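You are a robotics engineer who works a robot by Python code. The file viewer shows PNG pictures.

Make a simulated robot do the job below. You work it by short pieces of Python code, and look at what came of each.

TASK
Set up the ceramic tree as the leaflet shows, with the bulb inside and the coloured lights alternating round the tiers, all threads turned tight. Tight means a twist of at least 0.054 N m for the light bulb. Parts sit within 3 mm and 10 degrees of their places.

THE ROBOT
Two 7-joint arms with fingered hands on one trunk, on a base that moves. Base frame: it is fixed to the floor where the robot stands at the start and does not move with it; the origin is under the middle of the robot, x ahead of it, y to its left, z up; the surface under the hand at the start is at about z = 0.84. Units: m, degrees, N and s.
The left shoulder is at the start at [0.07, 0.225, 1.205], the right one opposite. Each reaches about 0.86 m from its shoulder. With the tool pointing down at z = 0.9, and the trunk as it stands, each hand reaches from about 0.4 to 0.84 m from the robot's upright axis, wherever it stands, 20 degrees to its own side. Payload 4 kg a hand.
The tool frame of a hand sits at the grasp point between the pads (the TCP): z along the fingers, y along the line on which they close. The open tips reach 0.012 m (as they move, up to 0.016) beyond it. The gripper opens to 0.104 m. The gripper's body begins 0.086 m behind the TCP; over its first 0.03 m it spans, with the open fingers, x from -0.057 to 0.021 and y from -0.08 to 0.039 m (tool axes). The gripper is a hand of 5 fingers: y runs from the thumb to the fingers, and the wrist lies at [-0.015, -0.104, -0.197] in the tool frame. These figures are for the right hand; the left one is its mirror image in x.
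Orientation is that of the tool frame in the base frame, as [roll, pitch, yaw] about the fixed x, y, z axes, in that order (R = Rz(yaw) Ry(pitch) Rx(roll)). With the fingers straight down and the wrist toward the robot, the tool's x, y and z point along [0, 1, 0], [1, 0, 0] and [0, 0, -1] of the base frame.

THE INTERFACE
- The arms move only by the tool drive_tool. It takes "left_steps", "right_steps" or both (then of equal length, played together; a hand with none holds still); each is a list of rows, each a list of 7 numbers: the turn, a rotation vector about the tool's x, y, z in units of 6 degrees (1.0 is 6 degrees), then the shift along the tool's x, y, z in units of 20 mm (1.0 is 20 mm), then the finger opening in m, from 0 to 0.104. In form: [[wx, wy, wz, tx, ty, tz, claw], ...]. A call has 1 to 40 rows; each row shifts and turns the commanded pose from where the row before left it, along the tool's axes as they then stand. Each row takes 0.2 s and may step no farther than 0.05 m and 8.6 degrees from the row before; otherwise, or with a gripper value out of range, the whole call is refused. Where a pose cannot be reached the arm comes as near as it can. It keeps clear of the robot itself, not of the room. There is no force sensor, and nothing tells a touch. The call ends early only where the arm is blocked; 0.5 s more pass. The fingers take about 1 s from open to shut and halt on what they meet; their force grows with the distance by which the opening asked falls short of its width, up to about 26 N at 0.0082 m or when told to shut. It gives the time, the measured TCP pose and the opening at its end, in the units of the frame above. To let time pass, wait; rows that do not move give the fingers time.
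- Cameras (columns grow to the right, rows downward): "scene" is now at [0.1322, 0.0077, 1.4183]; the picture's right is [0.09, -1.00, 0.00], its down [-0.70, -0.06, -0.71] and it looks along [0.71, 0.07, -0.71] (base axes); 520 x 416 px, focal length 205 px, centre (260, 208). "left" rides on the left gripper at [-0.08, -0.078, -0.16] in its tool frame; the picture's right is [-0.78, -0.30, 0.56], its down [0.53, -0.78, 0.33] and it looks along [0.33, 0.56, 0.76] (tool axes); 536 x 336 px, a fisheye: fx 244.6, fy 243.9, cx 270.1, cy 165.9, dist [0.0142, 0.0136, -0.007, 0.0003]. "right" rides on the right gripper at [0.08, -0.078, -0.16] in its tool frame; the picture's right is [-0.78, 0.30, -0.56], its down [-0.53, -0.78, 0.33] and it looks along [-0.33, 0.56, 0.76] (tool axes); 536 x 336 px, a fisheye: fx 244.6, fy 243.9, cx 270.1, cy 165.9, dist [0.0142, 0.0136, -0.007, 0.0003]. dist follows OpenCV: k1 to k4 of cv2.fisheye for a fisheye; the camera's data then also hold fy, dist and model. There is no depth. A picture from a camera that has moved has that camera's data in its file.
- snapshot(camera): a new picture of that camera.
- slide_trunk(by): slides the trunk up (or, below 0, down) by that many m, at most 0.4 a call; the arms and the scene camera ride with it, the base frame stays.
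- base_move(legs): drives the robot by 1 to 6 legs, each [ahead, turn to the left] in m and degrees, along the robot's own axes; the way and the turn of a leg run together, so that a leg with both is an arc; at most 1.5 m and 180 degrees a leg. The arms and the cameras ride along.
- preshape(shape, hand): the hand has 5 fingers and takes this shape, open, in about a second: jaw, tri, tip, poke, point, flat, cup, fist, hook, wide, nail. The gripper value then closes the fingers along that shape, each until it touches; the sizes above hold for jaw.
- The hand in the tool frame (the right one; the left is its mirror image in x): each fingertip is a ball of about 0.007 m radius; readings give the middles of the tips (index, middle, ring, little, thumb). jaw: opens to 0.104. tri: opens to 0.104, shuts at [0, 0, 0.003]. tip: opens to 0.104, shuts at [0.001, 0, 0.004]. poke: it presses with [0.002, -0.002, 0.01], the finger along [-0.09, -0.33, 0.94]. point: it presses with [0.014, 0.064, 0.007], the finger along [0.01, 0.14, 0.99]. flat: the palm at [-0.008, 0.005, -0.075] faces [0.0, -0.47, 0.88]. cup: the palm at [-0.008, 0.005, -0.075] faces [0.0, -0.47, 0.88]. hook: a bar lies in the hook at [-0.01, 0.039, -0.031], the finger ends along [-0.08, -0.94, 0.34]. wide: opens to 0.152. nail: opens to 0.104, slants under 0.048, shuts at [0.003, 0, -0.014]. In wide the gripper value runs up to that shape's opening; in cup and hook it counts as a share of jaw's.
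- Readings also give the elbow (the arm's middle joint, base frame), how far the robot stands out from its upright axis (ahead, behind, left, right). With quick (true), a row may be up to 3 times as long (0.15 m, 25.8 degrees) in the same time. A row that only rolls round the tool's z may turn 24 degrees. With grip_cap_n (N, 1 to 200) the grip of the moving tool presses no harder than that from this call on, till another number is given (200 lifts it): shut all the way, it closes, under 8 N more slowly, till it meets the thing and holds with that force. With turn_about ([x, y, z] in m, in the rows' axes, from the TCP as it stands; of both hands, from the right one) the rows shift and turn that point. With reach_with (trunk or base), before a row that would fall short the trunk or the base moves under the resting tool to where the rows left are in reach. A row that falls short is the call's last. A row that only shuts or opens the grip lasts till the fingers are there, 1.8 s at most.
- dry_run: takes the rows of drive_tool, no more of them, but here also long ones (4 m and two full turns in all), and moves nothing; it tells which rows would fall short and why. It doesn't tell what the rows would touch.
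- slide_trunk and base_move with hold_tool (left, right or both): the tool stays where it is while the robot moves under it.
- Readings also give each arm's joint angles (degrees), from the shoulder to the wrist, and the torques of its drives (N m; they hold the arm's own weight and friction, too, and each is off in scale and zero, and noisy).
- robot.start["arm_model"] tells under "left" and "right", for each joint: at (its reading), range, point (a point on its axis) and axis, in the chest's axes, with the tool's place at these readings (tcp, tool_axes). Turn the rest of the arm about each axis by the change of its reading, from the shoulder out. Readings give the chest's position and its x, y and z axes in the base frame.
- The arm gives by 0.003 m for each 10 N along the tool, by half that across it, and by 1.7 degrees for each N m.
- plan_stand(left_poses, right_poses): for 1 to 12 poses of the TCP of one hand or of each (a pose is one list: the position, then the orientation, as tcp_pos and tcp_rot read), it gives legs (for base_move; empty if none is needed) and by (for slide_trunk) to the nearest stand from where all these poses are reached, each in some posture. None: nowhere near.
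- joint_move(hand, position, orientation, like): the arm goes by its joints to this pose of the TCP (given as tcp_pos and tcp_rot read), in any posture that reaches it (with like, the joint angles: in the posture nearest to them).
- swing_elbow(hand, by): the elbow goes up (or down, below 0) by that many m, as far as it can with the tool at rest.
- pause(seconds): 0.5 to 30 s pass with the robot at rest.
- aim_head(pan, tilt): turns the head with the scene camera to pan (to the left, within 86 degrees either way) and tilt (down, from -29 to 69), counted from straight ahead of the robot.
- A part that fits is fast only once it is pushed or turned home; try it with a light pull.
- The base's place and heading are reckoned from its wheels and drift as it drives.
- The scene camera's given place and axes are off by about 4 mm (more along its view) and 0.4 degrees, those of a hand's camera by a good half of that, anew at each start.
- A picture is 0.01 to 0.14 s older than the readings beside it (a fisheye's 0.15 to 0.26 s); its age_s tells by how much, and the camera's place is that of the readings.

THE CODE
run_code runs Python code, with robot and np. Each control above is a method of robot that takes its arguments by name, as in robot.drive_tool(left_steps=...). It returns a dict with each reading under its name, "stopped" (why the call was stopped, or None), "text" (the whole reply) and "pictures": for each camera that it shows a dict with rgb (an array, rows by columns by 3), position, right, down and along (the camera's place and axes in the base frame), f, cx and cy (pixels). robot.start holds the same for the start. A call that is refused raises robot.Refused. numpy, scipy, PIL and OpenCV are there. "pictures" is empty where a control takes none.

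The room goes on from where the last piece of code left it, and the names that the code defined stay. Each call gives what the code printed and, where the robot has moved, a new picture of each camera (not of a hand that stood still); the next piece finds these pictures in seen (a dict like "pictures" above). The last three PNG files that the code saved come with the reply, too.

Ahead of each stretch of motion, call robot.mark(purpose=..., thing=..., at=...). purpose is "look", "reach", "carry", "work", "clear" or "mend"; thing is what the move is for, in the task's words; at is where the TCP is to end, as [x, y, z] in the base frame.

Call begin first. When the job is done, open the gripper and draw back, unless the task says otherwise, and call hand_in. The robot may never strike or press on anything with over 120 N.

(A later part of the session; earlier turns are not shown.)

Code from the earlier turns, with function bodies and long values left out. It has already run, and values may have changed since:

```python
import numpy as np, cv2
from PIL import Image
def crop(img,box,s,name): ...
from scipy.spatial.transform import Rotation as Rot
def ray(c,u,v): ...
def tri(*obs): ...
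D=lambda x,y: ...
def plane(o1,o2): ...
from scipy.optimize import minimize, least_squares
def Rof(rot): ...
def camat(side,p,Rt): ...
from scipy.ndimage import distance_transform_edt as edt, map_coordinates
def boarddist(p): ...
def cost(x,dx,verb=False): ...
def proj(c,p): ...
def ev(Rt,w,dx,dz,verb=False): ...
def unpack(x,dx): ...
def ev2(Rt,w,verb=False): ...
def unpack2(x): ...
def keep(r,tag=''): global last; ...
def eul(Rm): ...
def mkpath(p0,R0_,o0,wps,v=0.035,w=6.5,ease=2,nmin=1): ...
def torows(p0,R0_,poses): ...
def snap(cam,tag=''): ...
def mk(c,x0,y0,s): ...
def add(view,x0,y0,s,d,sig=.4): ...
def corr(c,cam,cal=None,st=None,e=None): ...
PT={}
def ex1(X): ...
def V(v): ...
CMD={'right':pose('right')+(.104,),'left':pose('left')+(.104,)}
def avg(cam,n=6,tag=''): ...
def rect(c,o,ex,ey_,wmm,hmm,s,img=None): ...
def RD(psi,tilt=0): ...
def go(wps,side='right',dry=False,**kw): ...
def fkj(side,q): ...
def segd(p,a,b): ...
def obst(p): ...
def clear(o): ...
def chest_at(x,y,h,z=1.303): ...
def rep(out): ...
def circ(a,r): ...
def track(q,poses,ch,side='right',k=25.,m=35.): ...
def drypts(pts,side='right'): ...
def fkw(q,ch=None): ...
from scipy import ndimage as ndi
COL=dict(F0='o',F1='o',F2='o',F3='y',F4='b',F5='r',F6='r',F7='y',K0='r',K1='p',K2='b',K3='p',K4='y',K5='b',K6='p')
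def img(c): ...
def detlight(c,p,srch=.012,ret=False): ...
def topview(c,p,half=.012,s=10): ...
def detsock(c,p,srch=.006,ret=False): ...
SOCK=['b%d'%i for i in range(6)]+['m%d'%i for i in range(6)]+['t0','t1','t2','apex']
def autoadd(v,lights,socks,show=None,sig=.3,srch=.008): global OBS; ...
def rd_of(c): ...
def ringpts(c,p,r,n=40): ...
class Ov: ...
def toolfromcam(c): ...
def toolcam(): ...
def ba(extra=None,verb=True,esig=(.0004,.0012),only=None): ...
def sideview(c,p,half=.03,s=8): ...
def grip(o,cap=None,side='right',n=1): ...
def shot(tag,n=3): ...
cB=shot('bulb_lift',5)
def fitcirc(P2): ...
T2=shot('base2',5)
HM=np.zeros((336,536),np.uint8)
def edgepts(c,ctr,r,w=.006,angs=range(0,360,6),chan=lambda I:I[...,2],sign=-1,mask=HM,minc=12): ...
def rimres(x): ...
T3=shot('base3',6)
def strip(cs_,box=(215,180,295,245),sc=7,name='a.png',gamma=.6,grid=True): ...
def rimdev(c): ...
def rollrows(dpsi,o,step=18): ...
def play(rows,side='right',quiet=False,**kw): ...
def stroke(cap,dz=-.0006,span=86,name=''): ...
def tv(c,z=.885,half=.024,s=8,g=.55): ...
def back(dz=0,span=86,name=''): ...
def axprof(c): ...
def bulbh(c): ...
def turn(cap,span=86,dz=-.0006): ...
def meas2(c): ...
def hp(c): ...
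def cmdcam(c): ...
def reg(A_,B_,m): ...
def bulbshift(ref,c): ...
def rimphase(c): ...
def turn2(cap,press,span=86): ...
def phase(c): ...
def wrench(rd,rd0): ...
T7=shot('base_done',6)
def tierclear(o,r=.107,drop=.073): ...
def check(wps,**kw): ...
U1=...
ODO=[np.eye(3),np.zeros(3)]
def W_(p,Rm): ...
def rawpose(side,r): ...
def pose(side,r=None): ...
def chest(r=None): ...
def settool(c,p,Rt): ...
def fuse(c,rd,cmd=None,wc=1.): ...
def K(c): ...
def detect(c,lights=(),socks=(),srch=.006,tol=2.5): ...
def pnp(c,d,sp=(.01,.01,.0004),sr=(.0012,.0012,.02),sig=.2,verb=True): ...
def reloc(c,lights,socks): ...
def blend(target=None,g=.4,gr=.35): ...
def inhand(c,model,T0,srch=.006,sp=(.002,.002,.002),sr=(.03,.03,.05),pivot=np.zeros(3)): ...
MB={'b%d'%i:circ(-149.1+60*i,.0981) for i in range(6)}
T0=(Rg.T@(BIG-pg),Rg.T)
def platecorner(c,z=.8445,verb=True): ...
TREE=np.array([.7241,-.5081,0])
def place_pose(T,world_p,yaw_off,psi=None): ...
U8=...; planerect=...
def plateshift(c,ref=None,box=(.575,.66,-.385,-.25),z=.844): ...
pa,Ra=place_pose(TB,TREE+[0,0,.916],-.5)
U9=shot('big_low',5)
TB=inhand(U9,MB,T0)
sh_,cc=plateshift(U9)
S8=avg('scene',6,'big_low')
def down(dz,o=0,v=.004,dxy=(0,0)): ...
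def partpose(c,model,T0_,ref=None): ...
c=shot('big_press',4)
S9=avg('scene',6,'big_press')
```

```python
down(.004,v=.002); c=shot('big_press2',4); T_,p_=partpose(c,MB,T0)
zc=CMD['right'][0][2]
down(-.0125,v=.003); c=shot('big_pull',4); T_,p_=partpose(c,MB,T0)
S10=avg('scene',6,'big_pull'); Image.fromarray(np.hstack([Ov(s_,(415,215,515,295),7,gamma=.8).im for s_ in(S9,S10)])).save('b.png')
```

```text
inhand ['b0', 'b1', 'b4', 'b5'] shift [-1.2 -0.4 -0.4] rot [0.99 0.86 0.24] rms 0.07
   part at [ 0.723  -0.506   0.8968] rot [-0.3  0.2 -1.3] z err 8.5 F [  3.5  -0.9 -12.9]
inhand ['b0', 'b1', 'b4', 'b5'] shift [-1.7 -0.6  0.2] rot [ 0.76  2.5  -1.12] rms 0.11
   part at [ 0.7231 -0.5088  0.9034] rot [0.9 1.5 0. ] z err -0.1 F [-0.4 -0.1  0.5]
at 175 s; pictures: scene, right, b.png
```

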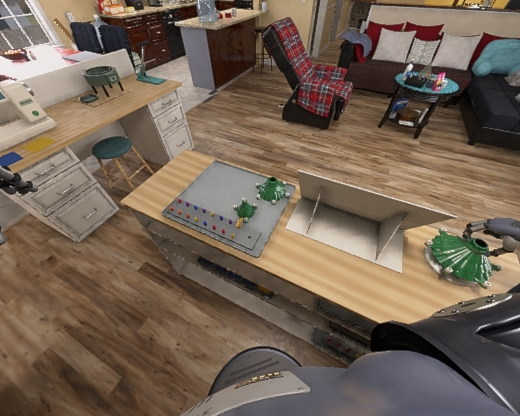

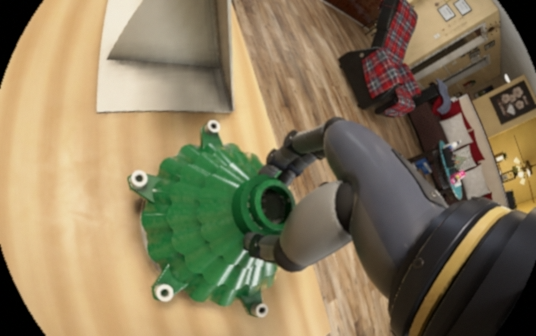

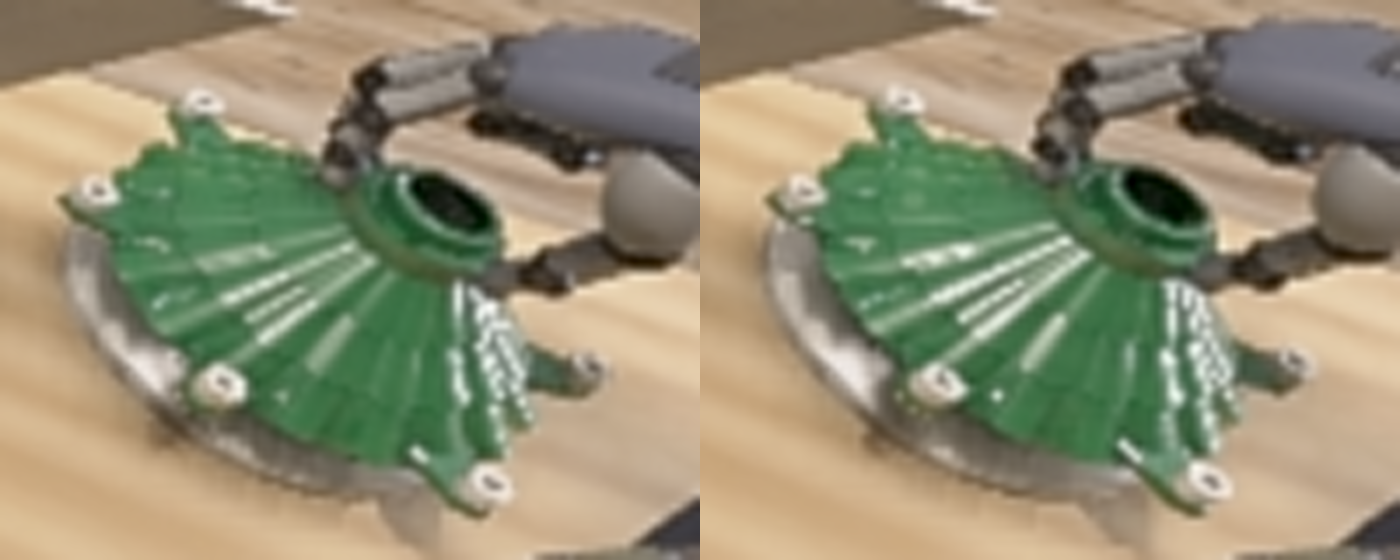

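```python
def shot(tag,n=3,wc=.5):
    c=avg('right',n,tag); err=np.linalg.norm(pose('right')[0]-CMD['right'][0])
    fuse(c,last,CMD['right'] if err<.002 else None,wc); c['cmd']=CMD['right']; c['rd']={a:b for a,b in last.items() if a!='pictures'}; return c
down(.0058,v=.003,dxy=(-.001,.0008))
robot.mark(purpose='clear',thing='big tier',at=[.70,-.51,1.01])
play([[0,0,0,0,0,0,.07]],quiet=True)
p0=CMD['right'][0]
r=go([(p0+[0,0,.035],RD(50),.07),(p0+[-.012,0,.065],RD(45),.06)],v=.025)
U11=shot('big_set',6); crop(U11['rgb'],(110,110,340,336),4,'a.png')
def fit_tier(c,r_,angs,cen,yaw=0,names=None,srch=.006,free_tilt=True,verb=True):
    k=K(c); x=np.r_[cen,0,0,np.radians(yaw)]; M=np.array([circ(a,r_) for a in angs])
    for it in range(2):
        W0=M@Rot.from_rotvec(x[3:]).as_matrix().T+x[:3]; I=[];uv=[]
        for i,w in enumerate(W0):
            u_=proj(k,w).round().astype(int)
            if names is not None and i not in names: continue
            if 0<=u_[0]<536 and 0<=u_[1]<336 and not HM[u_[1],u_[0]]:
                q=detsock(k,w,srch if it==0 else .003)
                if q is not None: I.append(i);uv.append(q)
        f=lambda y:np.r_[((proj(k,M[I]@Rot.from_rotvec(y[3:]).as_matrix().T+y[:3])-uv)/.12).ravel(),y[3:5]/(.02 if free_tilt else .001),(y[2]-cen[2])/.01]
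        s=least_squares(f,x,x_scale=.001); x=s.x
    if verb: print('tier',I,'centre',x[:3],'rot',np.degrees(x[3:]).round(2),'rms',round(float(np.sqrt(np.mean(s.fun[:-3]**2))*.12),2))
    return x
AB=[30.9+60*i for i in range(6)]
xb=fit_tier(U11,.0981,AB,np.r_[TREE[:2],.8998],-1); print(plateshift(U11))
S11=avg('scene',6,'big_set'); Ov(S11,(410,200,520,300),8,gamma=.8).save('b.png')
```

```text
t 179.1 stopped None pos [ 0.7117 -0.5082  1.016 ] err mm [ 1.5 -1.8  0.5] deg [ 0.1 -0.3  0.1] open 0.0608 q [8.5, 113.3, -83.6, 69.9, 32.1, 47.3, 69.0]
tier [1, 2, 3, 4] centre [ 0.7248 -0.5078  0.9007] rot [-0.5  0.2 -0.1] rms 0.04
(array([-0.0024, -0.0002,  0.    ]), 0.9869770501333365)
at 179 s; pictures: scene, right, a.png, b.png
```

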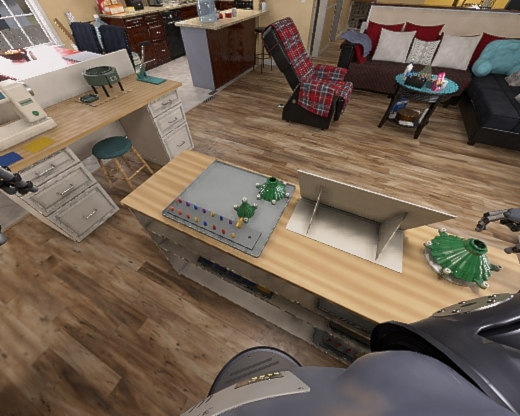

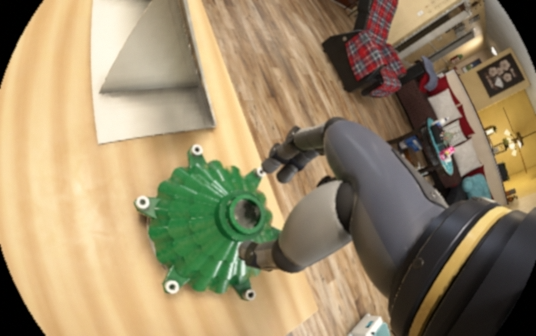

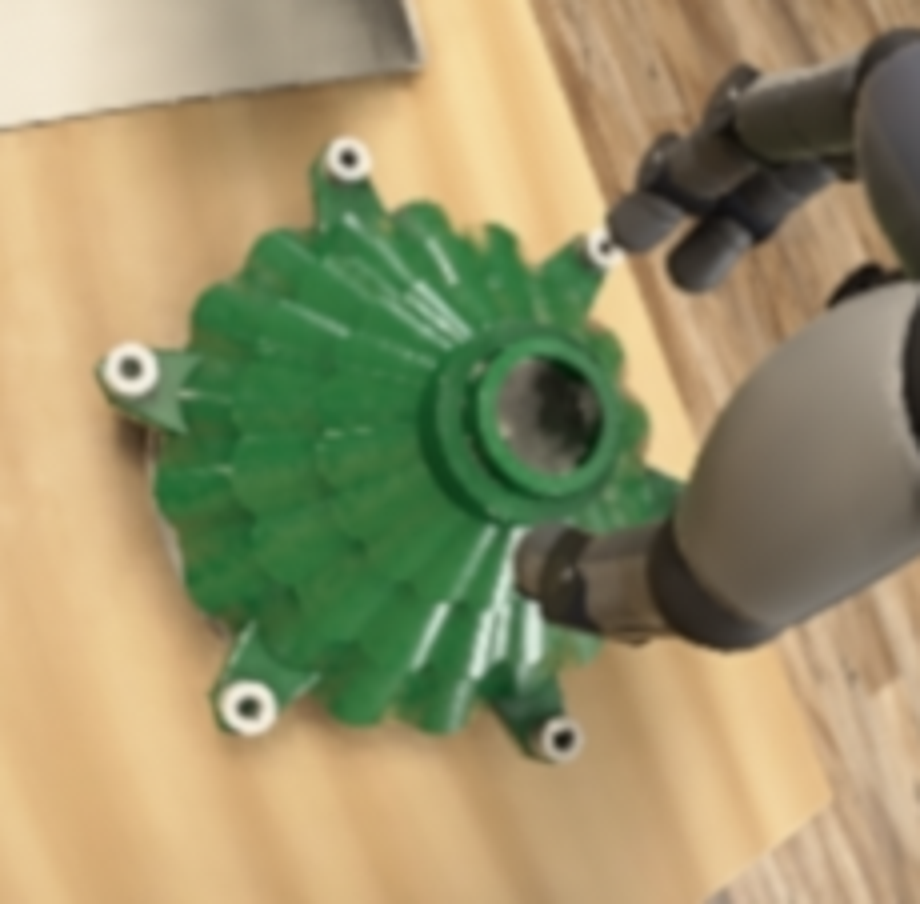

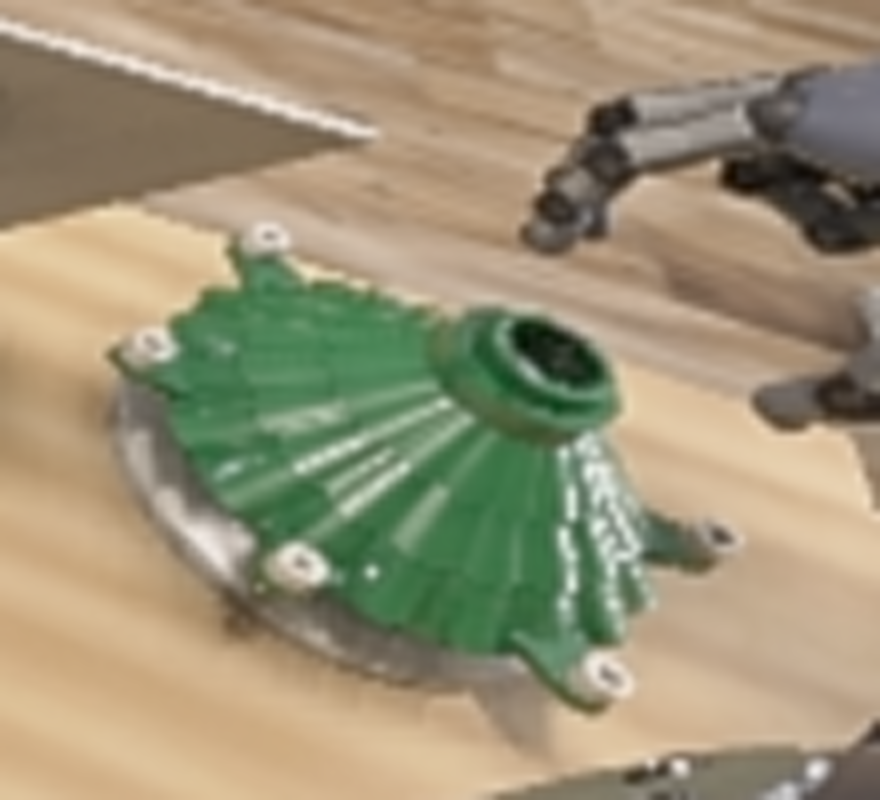

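```python
TREE=np.array([.7248,-.5078,0])
def hole(c,uv0):
    I=img(c).mean(2); x,y=np.round(uv0).astype(int); w=I[y-9:y+10,x-9:x+10]; d=np.clip(np.median(w)-w-8,0,None); cy,cx=ndi.center_of_mass(np.minimum(d,.6*d.max())); return x-9+cx,y-9+cy
obs=[(V('Rb1'),*hole(cB,(190,210))),(V('U1'),*hole(U1,(164,307)))]; print('bulb hole',tri(*obs))
# silhouette fit of a surface of revolution
def softmask(c,p):
    uv=proj(c,p); s=c['f']/np.linalg.norm(p-c['position']); R_=int(s*.021)+2; x0,y0=int(uv[0])-R_,int(uv[1])-R_
    if x0<0 or y0<0: return None
    w=cv2.resize(img(c)[y0:y0+2*R_+1,x0:x0+2*R_+1],None,fx=4,fy=4,interpolation=cv2.INTER_CUBIC); w=np.clip(w,0,255)
    n=w/(w.sum(2,keepdims=True)+20); bg=np.median(n.reshape(-1,3),0); ch=np.linalg.norm(n-bg,axis=2)*np.sqrt(w.sum(2)/300)
    lab,k=ndi.label(ch>.08); m=lab==lab[4*R_+2,4*R_+2]; m=ndi.binary_fill_holes(m&(ch>.5*np.percentile(ch[m],80)))
    cs=max(cv2.findContours(m.astype(np.uint8),cv2.RETR_EXTERNAL,cv2.CHAIN_APPROX_NONE)[0],key=len)[:,0,:]
    return (cs+.5)/4-.5+[x0,y0]
ZS=np.array([-.012,-.009,-.006,-.003,0,.004,.008,.012,.016]); SIL=[]
for v in ('Rb0','Rb1','R5','U1','L3'):
    for n in ('F3','F4','F5','F6','F7','K4','K5','K6','F2','K2'):
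        c=V(v); cs=softmask(c,PT[n])
        if cs is not None and v!='L3': SIL.append((c,n,cs))
ang=np.radians(np.arange(0,360,15)); DIRS=np.stack([np.cos(ang),np.sin(ang)],1); cr=np.array([circ(a,1) for a in range(0,360,15)])
def body(x): 
    zs=np.r_[x[0],ZS[1:-1],x[1]]; rs=np.r_[x[2:10],.0005]; return (zs[:,None,None]*[0,0,1.]+rs[:,None,None]*cr).reshape(-1,3)
def sres(x):
    Bp=body(x[:10]); o=[]
    for c,n,cs in SIL:
        o.append((proj(c,PT[n]+Bp+[x[10],x[11],0])@DIRS.T).max(0)-(cs@DIRS.T).max(0)-.1)
    return np.r_[np.concatenate(o),np.diff(x[2:10],2)*1e3*.5]
s=least_squares(sres,np.r_[-.012,.017,.003,.005,.006,.006,.0058,.005,.004,.002,0,0],x_scale=.001,loss='soft_l1',f_scale=.3); LX=s.x
print((s.x*1e3).round(1),np.std(s.fun),len(SIL),PT['F7'])
```

```text
bulb hole (array([0.4842, 0.1606, 0.857 ]), [0.0001, 0.0001])
[-10.8  13.7   3.    4.1   5.2   5.6   5.7   5.2   4.    2.2   0.    0. ] 0.21699875859226542 38 [0.4581 0.2166 0.868 ]
at 179 s; pictures: none, as the robot has not moved
```

```python
LEFT=list(COL); SOCKT=[n for n in SOCK if n[0]!='b']
LOFF=np.array([-.0009,.001,.003])   # where the light's middle should lie in the tool frame
def pickpose(n,psi): Rg=RD(psi); return PT[n]-Rg@LOFF,Rg
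blend(U11['tool'],.7,.6)
pg,Rg=pickpose('F7',60)
wps=[([.61,-.485,1.0],RD(46),.035),([.525,-.31,.965],RD(46),.025),([.518,-.05,.955],RD(46),.022),(pg+[.01,-.035,.062],RD(56),.022),(pg+[0,0,.024],Rg,.022)]
o=check(wps,v=.04)
if max(x['err'] for x in o)<.005 and min(min(clear(x).values()) for x in o)>.015:
    robot.mark(purpose='reach',thing='yellow light',at=[float(x) for x in pg])
    r=go(wps,v=.04); print(r['right_elbow'])
    P1=shot('preF7',4); tp=pnp(P1,detect(P1,LEFT,SOCKT)); print('F7 in tool',tp[1].T@(PT['F7']-tp[0])*1e3,(np.array(r['right_fingertips'])[[0,1,4]]*1e3).round(1).tolist())
    strip([P1],box=(190,140,320,270),sc=7,gamma=.7)
```

```text
24 rows: every row is in reach
   elb 122 fore 116 wr 90 cam 120 hand 27 | err 0 10:104 22:127 -141:-85 72:138 19:53 -54:47 24:99 step 16 [  87.   22. -126.   97.   34.  -46.   95.]
t 185.0 stopped None pos [0.4566 0.2158 0.8956] err mm [-0.3 -0.4  0.6] deg [ 0.1  0.1 -0. ] open 0.0216 q [79.0, 26.5, -114.3, 96.7, 33.0, -50.9, 84.5]
[0.5376, -0.1266, 1.2394]
pnp n 12 d mm [-2.5  0.3  0.2] deg [ 0.03  0.01 -0.01] rms px 0.21
F7 in tool [-2.5893  1.6799 27.4054] [[8.3, 18.1, 4.3], [-7.8, 18.4, 4.3], [0.2, -19.9, 3.7]]
at 185 s; pictures: scene, right, a.png
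```

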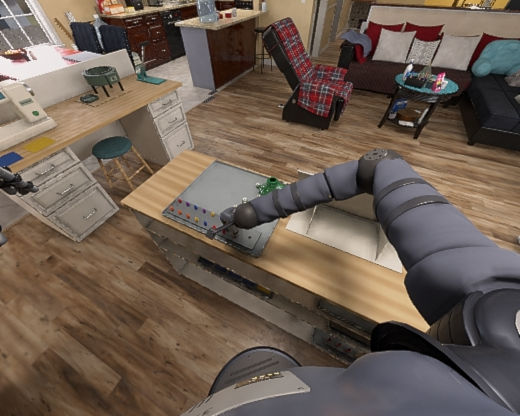

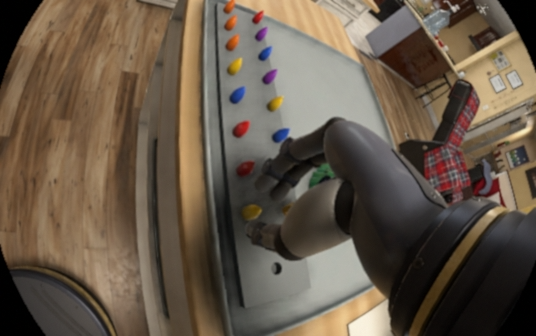

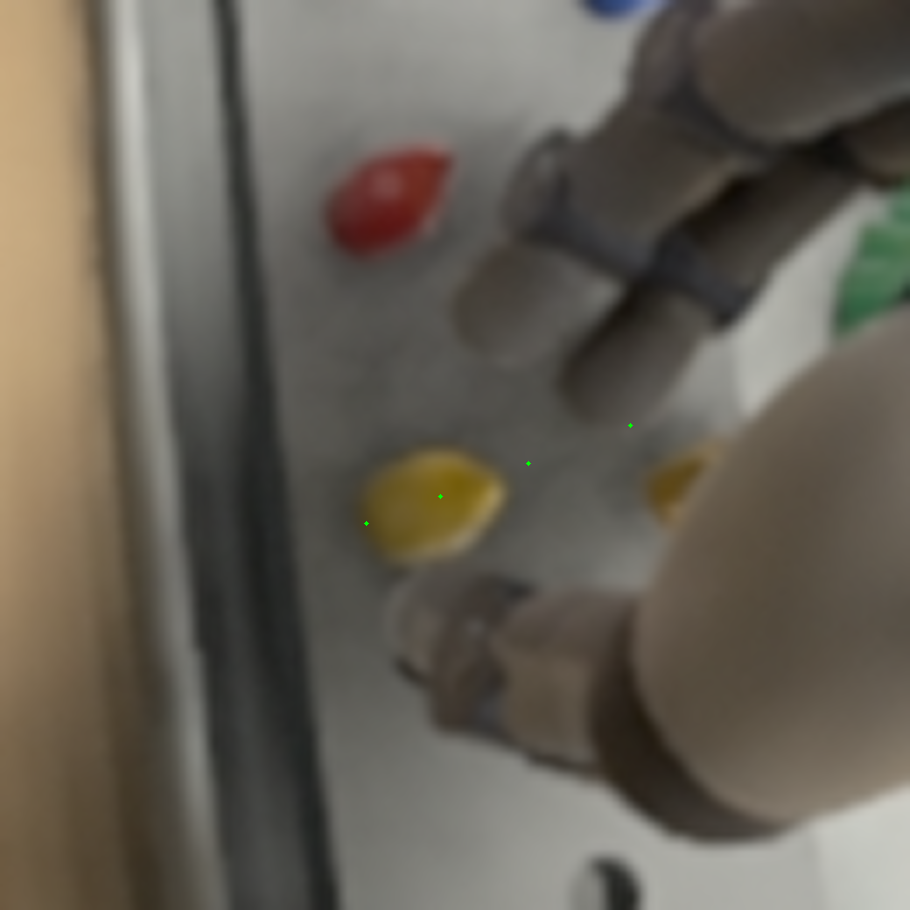

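```python
ODO[1]=ODO[1]+[-.0023,.0002,0]; TREE=np.array([.7225,-.5077,0])
blend(tp,1.,.5)
r=go([(pg,Rg,.02)],v=.012)
P2=shot('openF7',4); tp=pnp(P2,detect(P2,LEFT,SOCKT)); print('F7 in tool',tp[1].T@(PT['F7']-tp[0])*1e3)
def lightov(c,T=None,box=(232,178,297,238),sc=11,gamma=.7,pin=.009):
    ov=Ov(c,box,sc,gamma=gamma,gain=1.2); tc=toolcam(); p,Rm=T or (LOFF,np.diag([1.,-1,-1]))
    Bp=body(LX)@Rm.T+p; h=cv2.convexHull(ov.px(proj(tc,Bp)).astype(np.float32))[:,0]; cv2.polylines(ov.im,[np.round(h*16).astype(np.int32)],True,(0,255,255),1,cv2.LINE_AA,4)
    ov.line(tc,np.array([circ(a,.0021)+[0,0,-.0108-pin] for a in range(0,361,20)])@Rm.T+p,(0,255,255)); return ov.im
Image.fromarray(lightov(P2)).save('a.png')
```

```text
t 186.3 stopped None pos [0.4559 0.2176 0.8711] err mm [-1.   1.4  0.1] deg [ 0.1  0.1 -0. ] open 0.0198 q [75.8, 25.6, -114.2, 93.5, 30.2, -49.2, 85.0]
pnp n 11 d mm [ 1.7 -1.1  0.6] deg [0.04 0.   0.01] rms px 0.22
F7 in tool [0.1183 0.9442 3.2417]
at 186 s; pictures: scene, right, a.png
```

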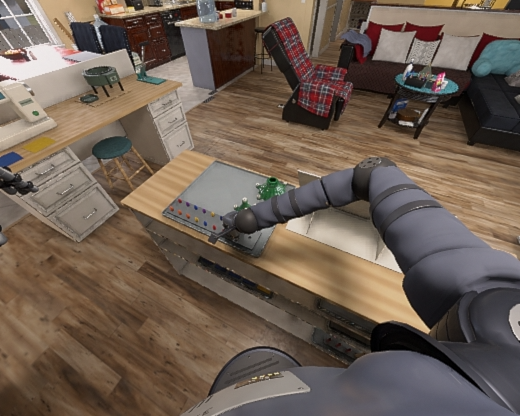

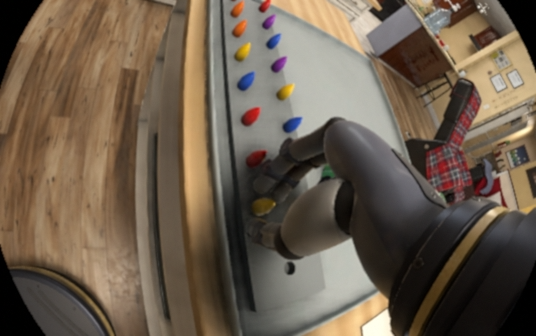

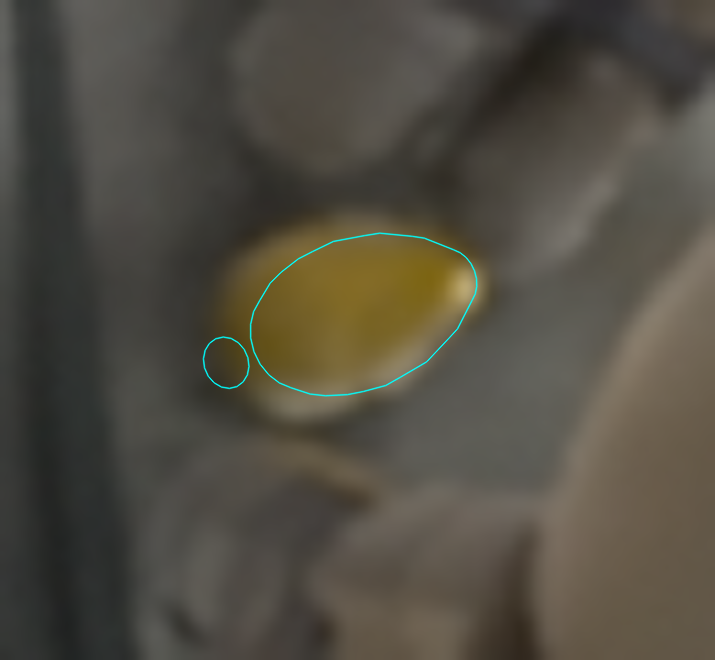

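```python
r=grip(0,cap=7); P3=shot('closedF7',4)
robot.mark(purpose='carry',thing='yellow light',at=[.638,-.46,.915])
r=go([(pg+[0,0,.035],Rg,0)],v=.012); print((np.array(r['right_fingertips'])[[0,1,4]]*1e3).round(1).tolist())
P4=shot('liftF7',8)
Image.fromarray(np.hstack([lightov(P3),lightov(P4)])).save('a.png'); strip([P4],box=(222,168,307,248),sc=11,name='b.png',grid=False)
```

```text
t 187.4 open 0.0042 tips [[8.9, 7.9, 4.0], [-8.2, 9.4, 4.8], [0.4, -11.2, 3.2]] 
t 188.9 stopped None pos [0.4562 0.2154 0.9054] err mm [-0.7 -0.8 -0.6] deg [ 0.   0.2 -0. ] open 0.0045 q [80.0, 27.0, -113.9, 97.7, 34.1, -51.3, 83.8]
[[8.9, 7.9, 4.0], [-9.0, 9.0, 5.1], [0.4, -11.2, 3.2]]
at 189 s; pictures: scene, right, a.png, b.png
```

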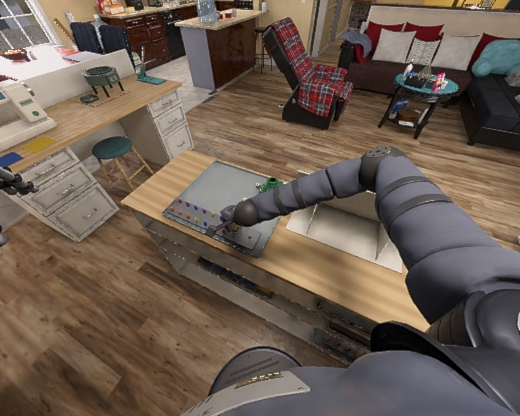

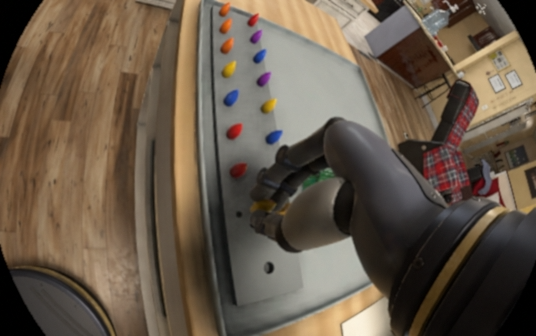

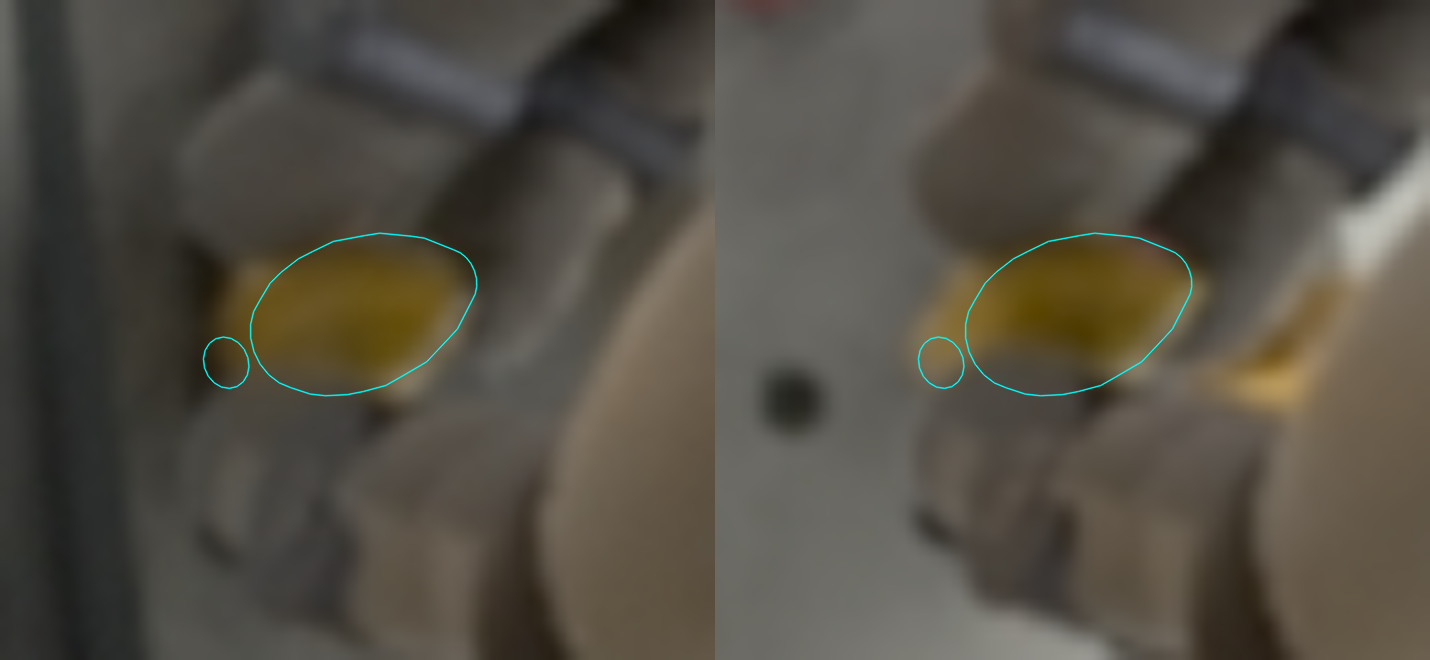

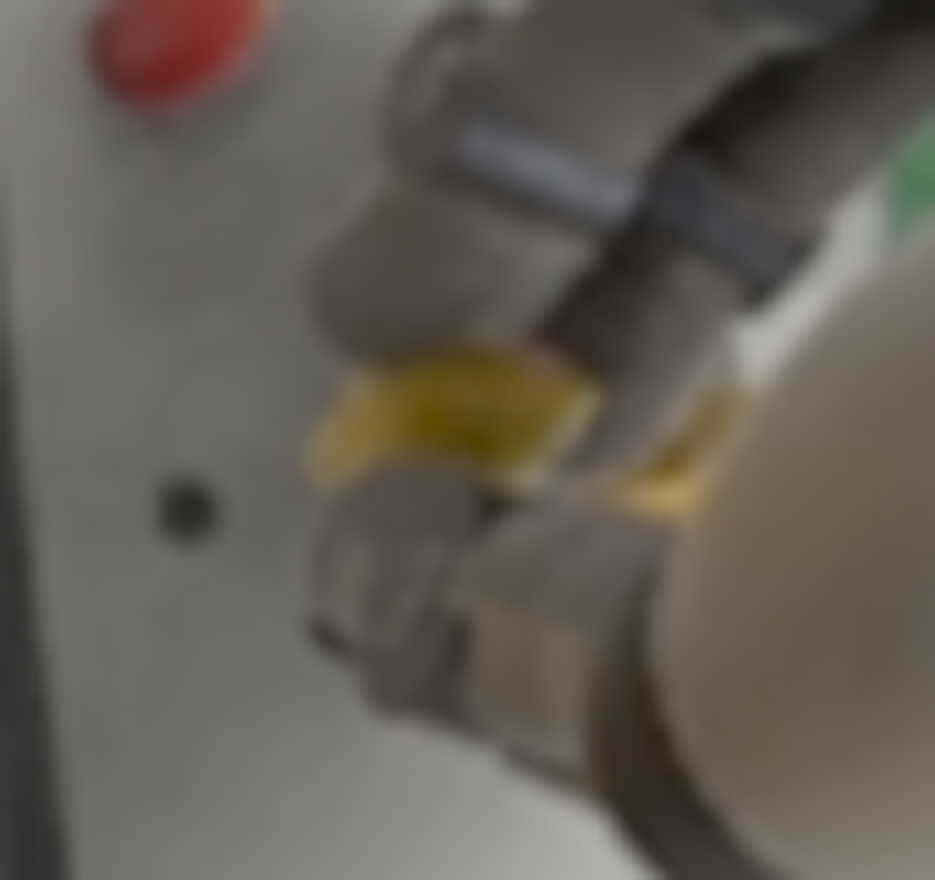

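```python
HELD=np.array([.0001,.0009]); ZB=.9003
def sockpos(a,r_=.0981,z=None,cen=None): return np.r_[(TREE if cen is None else cen)[:2],ZB if z is None else z]+circ(a,r_)
def over(sp,psi,h): # h: gap between the light's head and the socket's top
    Rg=RD(psi); return sp+[0,0,h]-Rg@np.r_[HELD,.0140],Rg
sp=sockpos(150.8); pa,Ra=over(sp,45,.022)
wps=[([.475,.13,.95],RD(54),0),([.518,-.05,.955],RD(46),0),([.525,-.30,.965],RD(46),0),(pa+[-.025,.005,.025],RD(45),0),(pa,Ra,0)]
o=check(wps,v=.04)
if max(x['err'] for x in o)<.005 and min(min(clear(x).values()) for x in o)>.015:
    r=go(wps,v=.04); Q1=shot('pre1',6)
    xb=fit_tier(Q1,.0981,AB,np.r_[TREE[:2],ZB],-.1,names=[0,1,3,4,5],free_tilt=False)
    d=detsock(K(Q1),sp,ret=True); print(d, 'in tool',Q1['tool'][1].T@(d[1]-Q1['tool'][0])*1e3)
    strip([Q1],box=(217,175,297,245),sc=12,grid=True)
```

```text
21 rows: every row is in reach
   elb 94 fore 106 wr 86 cam 106 hand 24 | err 0 20:87 28:126 -125:-95 89:137 21:52 -59:32 29:88 step 13 [ 20. 112. -95.  89.  45.  32.  48.]
t 194.3 stopped None pos [ 0.636  -0.4605  0.9362] err mm [-0.3  0.1 -0.1] deg [ 0.1 -0.1  0.1] open 0.0043 q [27.0, 111.9, -99.3, 88.5, 39.0, 30.7, 50.8]
tier [3, 4] centre [ 0.7231 -0.5092  0.8975] rot [0.   0.   0.22] rms 0.0
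Traceback (most recent call last):
  File "code80", line 12, in <module>
    d=detsock(K(Q1),sp,ret=True); print(d, 'in tool',Q1['tool'][1].T@(d[1]-Q1['tool'][0])*1e3)
                                                                      ~^^^
TypeError: 'NoneType' object is not subscriptable
at 194 s; pictures: scene, right
```

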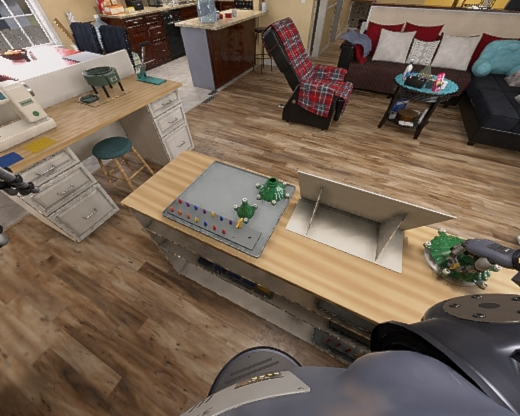

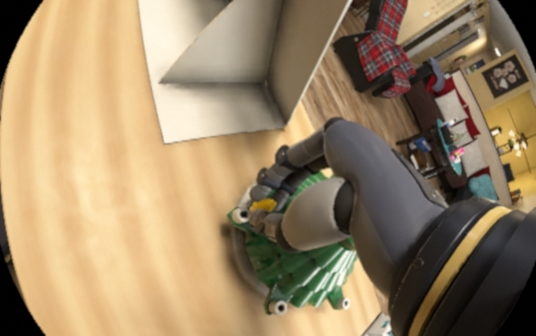

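```python
def ray_tool(uv,z):
    o,d=ray(toolcam(),*uv); return o+d*(z-o[2])/d[2]
def holefit(c,uv0,zt,srch=4,verb=True):
    """dark hole inside the bright ring; returns its pixel"""
    I=img(c).min(2); n=8; x0,y0=int(round(uv0[0]))-12,int(round(uv0[1]))-12
    w=cv2.resize(I[y0:y0+25,x0:x0+25],None,fx=n,fy=n,interpolation=cv2.INTER_CUBIC); yy,xx=np.mgrid[:25*n,:25*n]; px=(xx+.5)/n-.5+x0; py=(yy+.5)/n-.5+y0
    ring=np.zeros((97,97),np.float32); gy,gx=np.mgrid[-48:49,-48:49]/n; rr=np.hypot(gx,gy); m=(rr>4)&(rr<5.8)&(gx<1.5)&~((gy>2)&(gx>-1)); ring[m]=1/m.sum(); core=(rr<1.6); ring[core]=-1/core.sum()
    sc=cv2.filter2D(w,-1,ring); sc[np.hypot(px-uv0[0],py-uv0[1])>srch]=-999; i=np.unravel_index(sc.argmax(),sc.shape); q=np.array([px[i],py[i]])
    for it in range(3):
        pts=[];dirs=[]
        for a in np.radians(np.arange(60,301,12)):
            t=np.linspace(0,5.5,45); pr=map_coordinates(I,[q[1]+t*np.sin(a),q[0]+t*np.cos(a)],order=3); lo,hi=pr[:8].min(),pr.max()
            if hi<lo+.6*sc.max() or pr.argmax()<10: continue
            j=np.argmax(pr>(lo+hi)/2); tt=np.interp((lo+hi)/2,pr[j-1:j+1],t[j-1:j+1]); pts.append(q+tt*np.array([np.cos(a),np.sin(a)]))
        Q=np.array([ray_tool(p_,zt)[:2] for p_ in pts]); s=least_squares(lambda x:np.r_[(np.linalg.norm(Q-x[:2],axis=1)-x[2])*1e3,(x[2]-HR)*3e3],np.r_[ray_tool(q,zt)[:2],HR],x_scale=.001,loss='soft_l1',f_scale=.2)
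        q=proj(toolcam(),np.r_[s.x[:2],zt])
    if verb: print('hole px',q.round(2),'in tool',(s.x*1e3).round(2),'n',len(Q),'sd',np.std(s.fun).round(2))
    return q,s.x[:2]
HR=.0027
pt,Rt=Q1['tool']; zt=(Rt.T@(sp-pt))[2]; print('pred',Rt.T@(sp-pt)*1e3)
q,hx=holefit(Q1,proj(K(Q1),sp),zt)
ov=Ov(Q1,(222,183,287,238),14,gamma=.7); tc=toolcam(); ov.hc(tc,np.r_[hx,zt],HR); ov.hc(tc,np.r_[hx,zt],.0072); ov.hc(tc,np.r_[HELD,.0235],.0021,(0,255,255)); ov.hc(tc,np.r_[HELD,zt],.0021,(0,255,0)); ov.save('a.png')
print(plateshift(Q1))
for a in (210.8,270.8): print(a,(detsock(K(Q1),sockpos(a),ret=True)[1]-sockpos(a))*1e3)
```

```text
pred [ 0.0861  0.6895 35.9545]
hole px [242.78 214.11] in tool [ 0.76 -1.03  2.82] n 20 sd 0.13
(array([0.0009, 0.0007, 0.    ]), 0.9852049353653053)
210.8 [-0.7813 -0.6228  0.    ]
270.8 [-1.7161  0.5005  0.    ]
at 194 s; pictures: a.png
```

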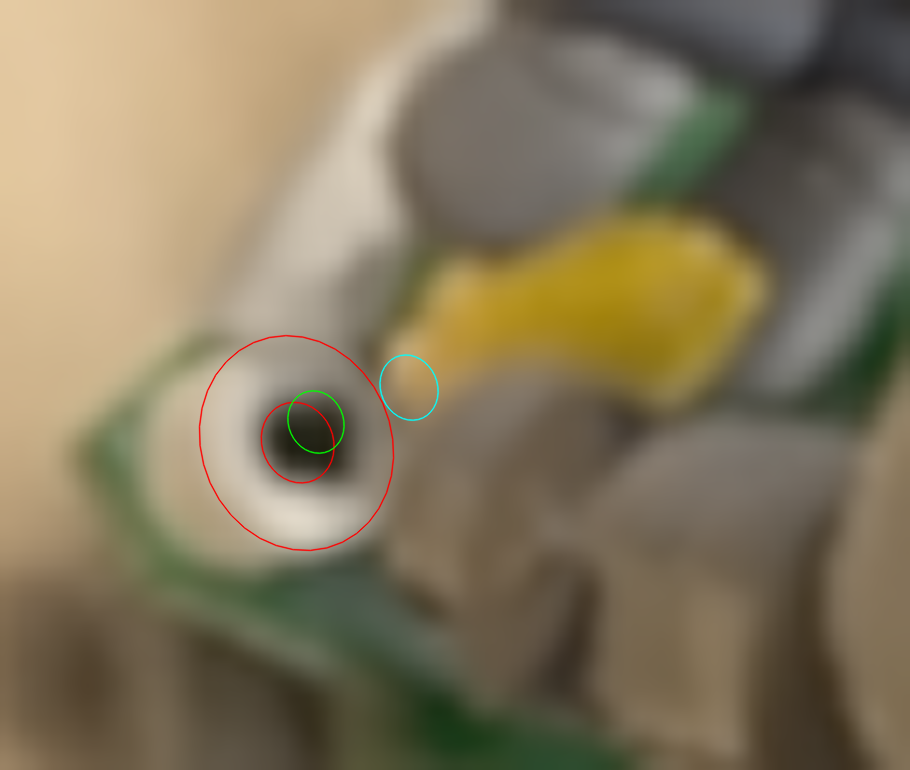

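```python
def holefit(c,uv0,zt,srch=4,verb=True):
    I=img(c).mean(2); n=8; x0,y0=int(round(uv0[0]))-12,int(round(uv0[1]))-12
    w=cv2.resize(img(c).min(2)[y0:y0+25,x0:x0+25],None,fx=n,fy=n,interpolation=cv2.INTER_CUBIC); yy,xx=np.mgrid[:25*n,:25*n]; px=(xx+.5)/n-.5+x0; py=(yy+.5)/n-.5+y0
    ring=np.zeros((97,97),np.float32); gy,gx=np.mgrid[-48:49,-48:49]/n; rr=np.hypot(gx,gy); m=(rr>4.2)&(rr<6); ring[m]=1/m.sum(); core=(rr<1.8); ring[core]=-1/core.sum()
    sc=cv2.filter2D(w,-1,ring); sc[np.hypot(px-uv0[0],py-uv0[1])>srch]=-999; i=np.unravel_index(sc.argmax(),sc.shape); q=np.array([px[i],py[i]])
    for it in range(3):
        pts=[]
        for a in np.radians(np.arange(0,360,12)):
            t=np.linspace(0,5.4,55); pr=map_coordinates(I,[q[1]+t*np.sin(a),q[0]+t*np.cos(a)],order=3); g=np.gradient(pr); j=g[12:50].argmax()+12
            if j in(12,49) or pr[j:].max()-pr[:10].min()<.25*sc.max(): continue
            tt=np.interp(j+.5*(g[j-1]-g[j+1])/(g[j-1]-2*g[j]+g[j+1]),range(55),t); pts.append(q+tt*np.array([np.cos(a),np.sin(a)]))
        Q=np.array([ray_tool(p_,zt)[:2] for p_ in pts]); s=least_squares(lambda x:np.r_[(np.linalg.norm(Q-x[:2],axis=1)-x[2])*1e3,(x[2]-HR)*1e3],np.r_[ray_tool(q,zt)[:2],HR],x_scale=.001,loss='soft_l1',f_scale=.2)
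        q=proj(toolcam(),np.r_[s.x[:2],zt])
    if verb: print('hole px',q.round(2),'in tool',(s.x*1e3).round(2),'n',len(Q),'sd',np.std(s.fun).round(2))
    return q,s.x[:2]
HR=.003
q,hx=holefit(Q1,proj(K(Q1),sp),zt)
def chroma(c,box=(242,194,280,222),sc=19,ch=lambda I:(I[...,0]+I[...,1])/2-I[...,2]):
    I=img(c); C=ch(I)/(I.mean(2)+15); x0,y0,x1,y1=box; t=cv2.resize(C[y0:y1,x0:x1],None,fx=sc,fy=sc,interpolation=cv2.INTER_CUBIC)
    ov=Ov(c,box,sc,gamma=.6,gain=1.3); ov2=Ov(c,box,sc); ov2.im=np.ascontiguousarray(np.repeat(np.clip(t*330,0,255).astype(np.uint8)[...,None],3,2))
    for o_ in(ov,ov2): o_.hc(toolcam(),np.r_[HELD,.0235],.0021,(0,255,255)); o_.line(toolcam(),[np.r_[HELD,z] for z in(-.012,.03)],(0,255,255))
    return np.vstack([ov.im,ov2.im])
Image.fromarray(np.hstack([chroma(P4),chroma(Q1)])).save('a.png')
```

```text
hole px [243.46 213.97] in tool [ 0.18 -0.56  3.41] n 30 sd 0.25
at 194 s; pictures: a.png
```

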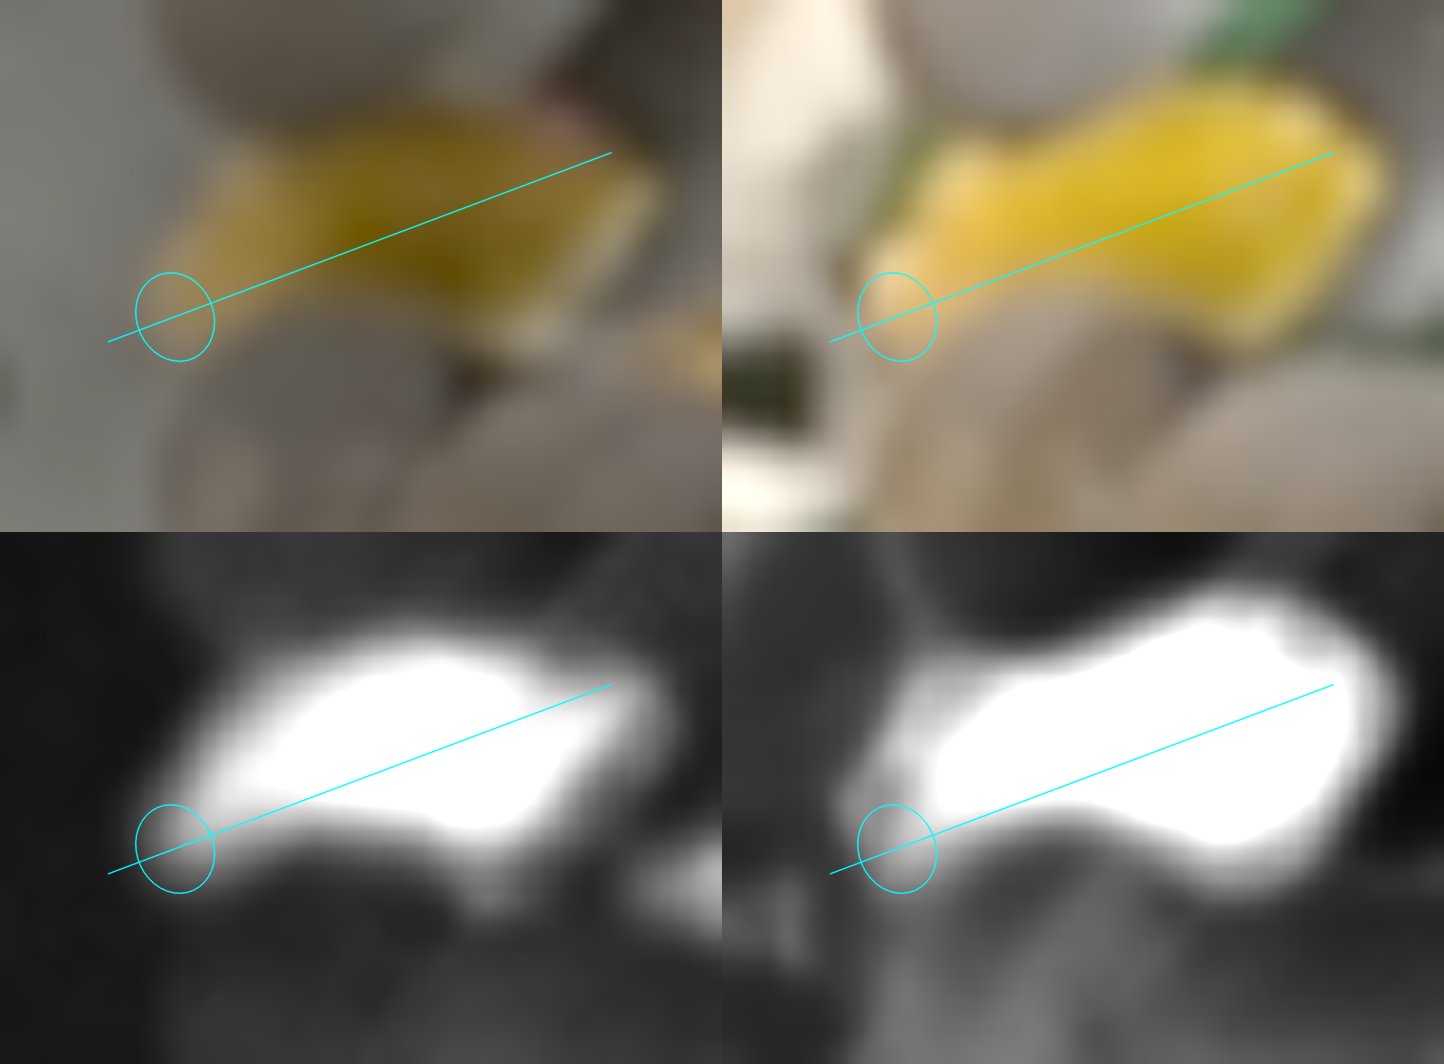

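```python
PIN=np.array([.0004,.0012])
d=Rt@np.r_[hx-PIN,0]
r=go([(CMD['right'][0]+d+[0,0,-.009],CMD['right'][1],0)],v=.005,ease=0); Q2=shot('pre1b',6)
def socktool(c,sp_,others=None):
    pt,Rt=c['tool']; return Rt.T@(sp_-pt)
print(plateshift(Q2),socktool(Q2,sp)*1e3)
zt=socktool(Q2,sp)[2]; q,hx2=holefit(Q2,proj(toolcam(),np.r_[PIN,zt]),zt,srch=3)
def insov(c,zt,box=(230,188,285,232),sc=13):
    ov=Ov(c,box,sc,gamma=.7); tc=toolcam(); ov.hc(tc,np.r_[PIN,zt],.003,(255,0,0)); ov.hc(tc,np.r_[PIN,zt],.0072,(255,0,0)); return ov.im
Image.fromarray(np.hstack([insov(Q2,zt),Ov(Q2,(230,188,285,232),13,gamma=.7).im])).save('a.png')
```

```text
t 195.1 stopped None pos [ 0.6348 -0.4625  0.9266] err mm [-0.4 -0.5 -0.7] deg [ 0.1 -0.1  0.1] open 0.003 q [28.1, 110.6, -101.0, 87.4, 40.2, 30.9, 49.3]
(array([-0.0009,  0.0015,  0.    ]), 0.9949932878182082) [ 0.7247  2.7104 26.7682]
hole px [248.96 209.57] in tool [0.51 2.01 2.75] n 18 sd 0.29
at 195 s; pictures: scene, right, a.png
```

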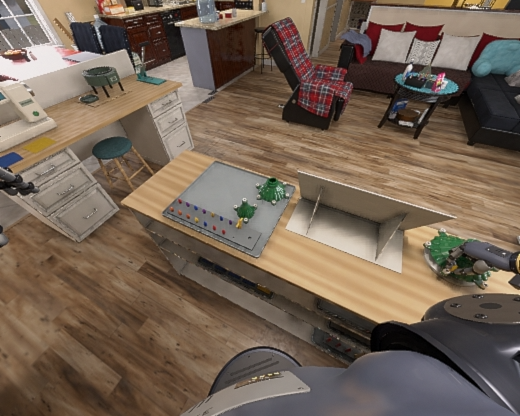

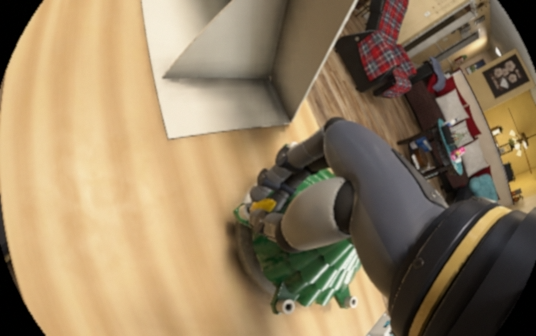

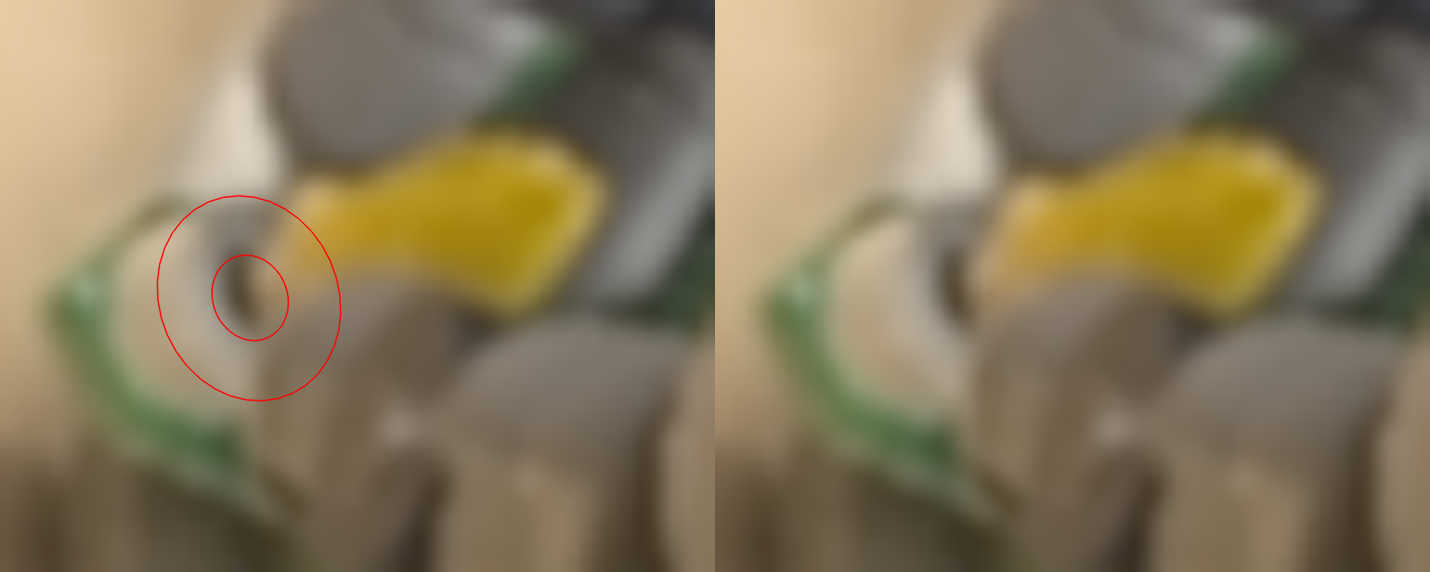

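```python
def neigh(c,angs=(210.8,270.8,330.8,30.8,90.8,150.8),skip=None,r_=.0981,z=None,fix=None):
    out={}
    for a in angs:
        if a==skip: continue
        w=sockpos(a,r_,z); uv=proj(K(c),w).round().astype(int)
        if not(0<=uv[0]<536 and 0<=uv[1]<336) or HM[uv[1],uv[0]]: continue
        d=detsock(K(c),w,ret=True)
        if d is not None: out[a]=((d[1]-w+(0 if fix is None else fix))[:2]*1e3).round(1)
    return out
for c in (Q1,Q2): print(neigh(c,skip=150.8),neigh(c,skip=150.8,fix=plateshift(c)[0]))
robot.mark(purpose='work',thing='yellow light',at=[.635,-.461,.914])
d=Q2['tool'][1]@np.array([-.0002,.0006,0])
r=go([(CMD['right'][0]+d+[0,0,-.006],CMD['right'][1],0)],v=.003,ease=0); Q3=shot('ins1',6)
print(neigh(Q3,skip=150.8),neigh(Q3,skip=150.8,fix=plateshift(Q3)[0]),wrench(last,Q2['rd']))
zt=socktool(Q3,sp)[2]; Image.fromarray(np.hstack([insov(Q3,zt),Ov(Q3,(230,188,285,232),13,gamma=.7).im])).save('a.png')
```

```text
{210.8: array([-0.8, -0.6]), 270.8: array([-1.7,  0.5])} {210.8: array([0.1, 0.1]), 270.8: array([-0.8,  1.2])}
{210.8: array([ 0.6, -1.5]), 270.8: array([ 0.6, -0.9])} {210.8: array([-0.3, -0. ]), 270.8: array([-0.3,  0.6])}
t 195.9 stopped None pos [ 0.6349 -0.4632  0.9233] err mm [-0.9 -1.5  2. ] deg [ 0.1 -0.1  0.1] open 0.003 q [28.5, 109.8, -101.7, 86.8, 40.7, 31.0, 48.7]
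{210.8: array([-0.8, -1.1]), 270.8: array([-0.8, -0.4])} {210.8: array([-0.2, -1.2]), 270.8: array([-0.2, -0.4])} (array([ 0. , -0.5, -2. ]), array([-0.003, -0.022, -0.008]))
at 196 s; pictures: scene, right, a.png
```

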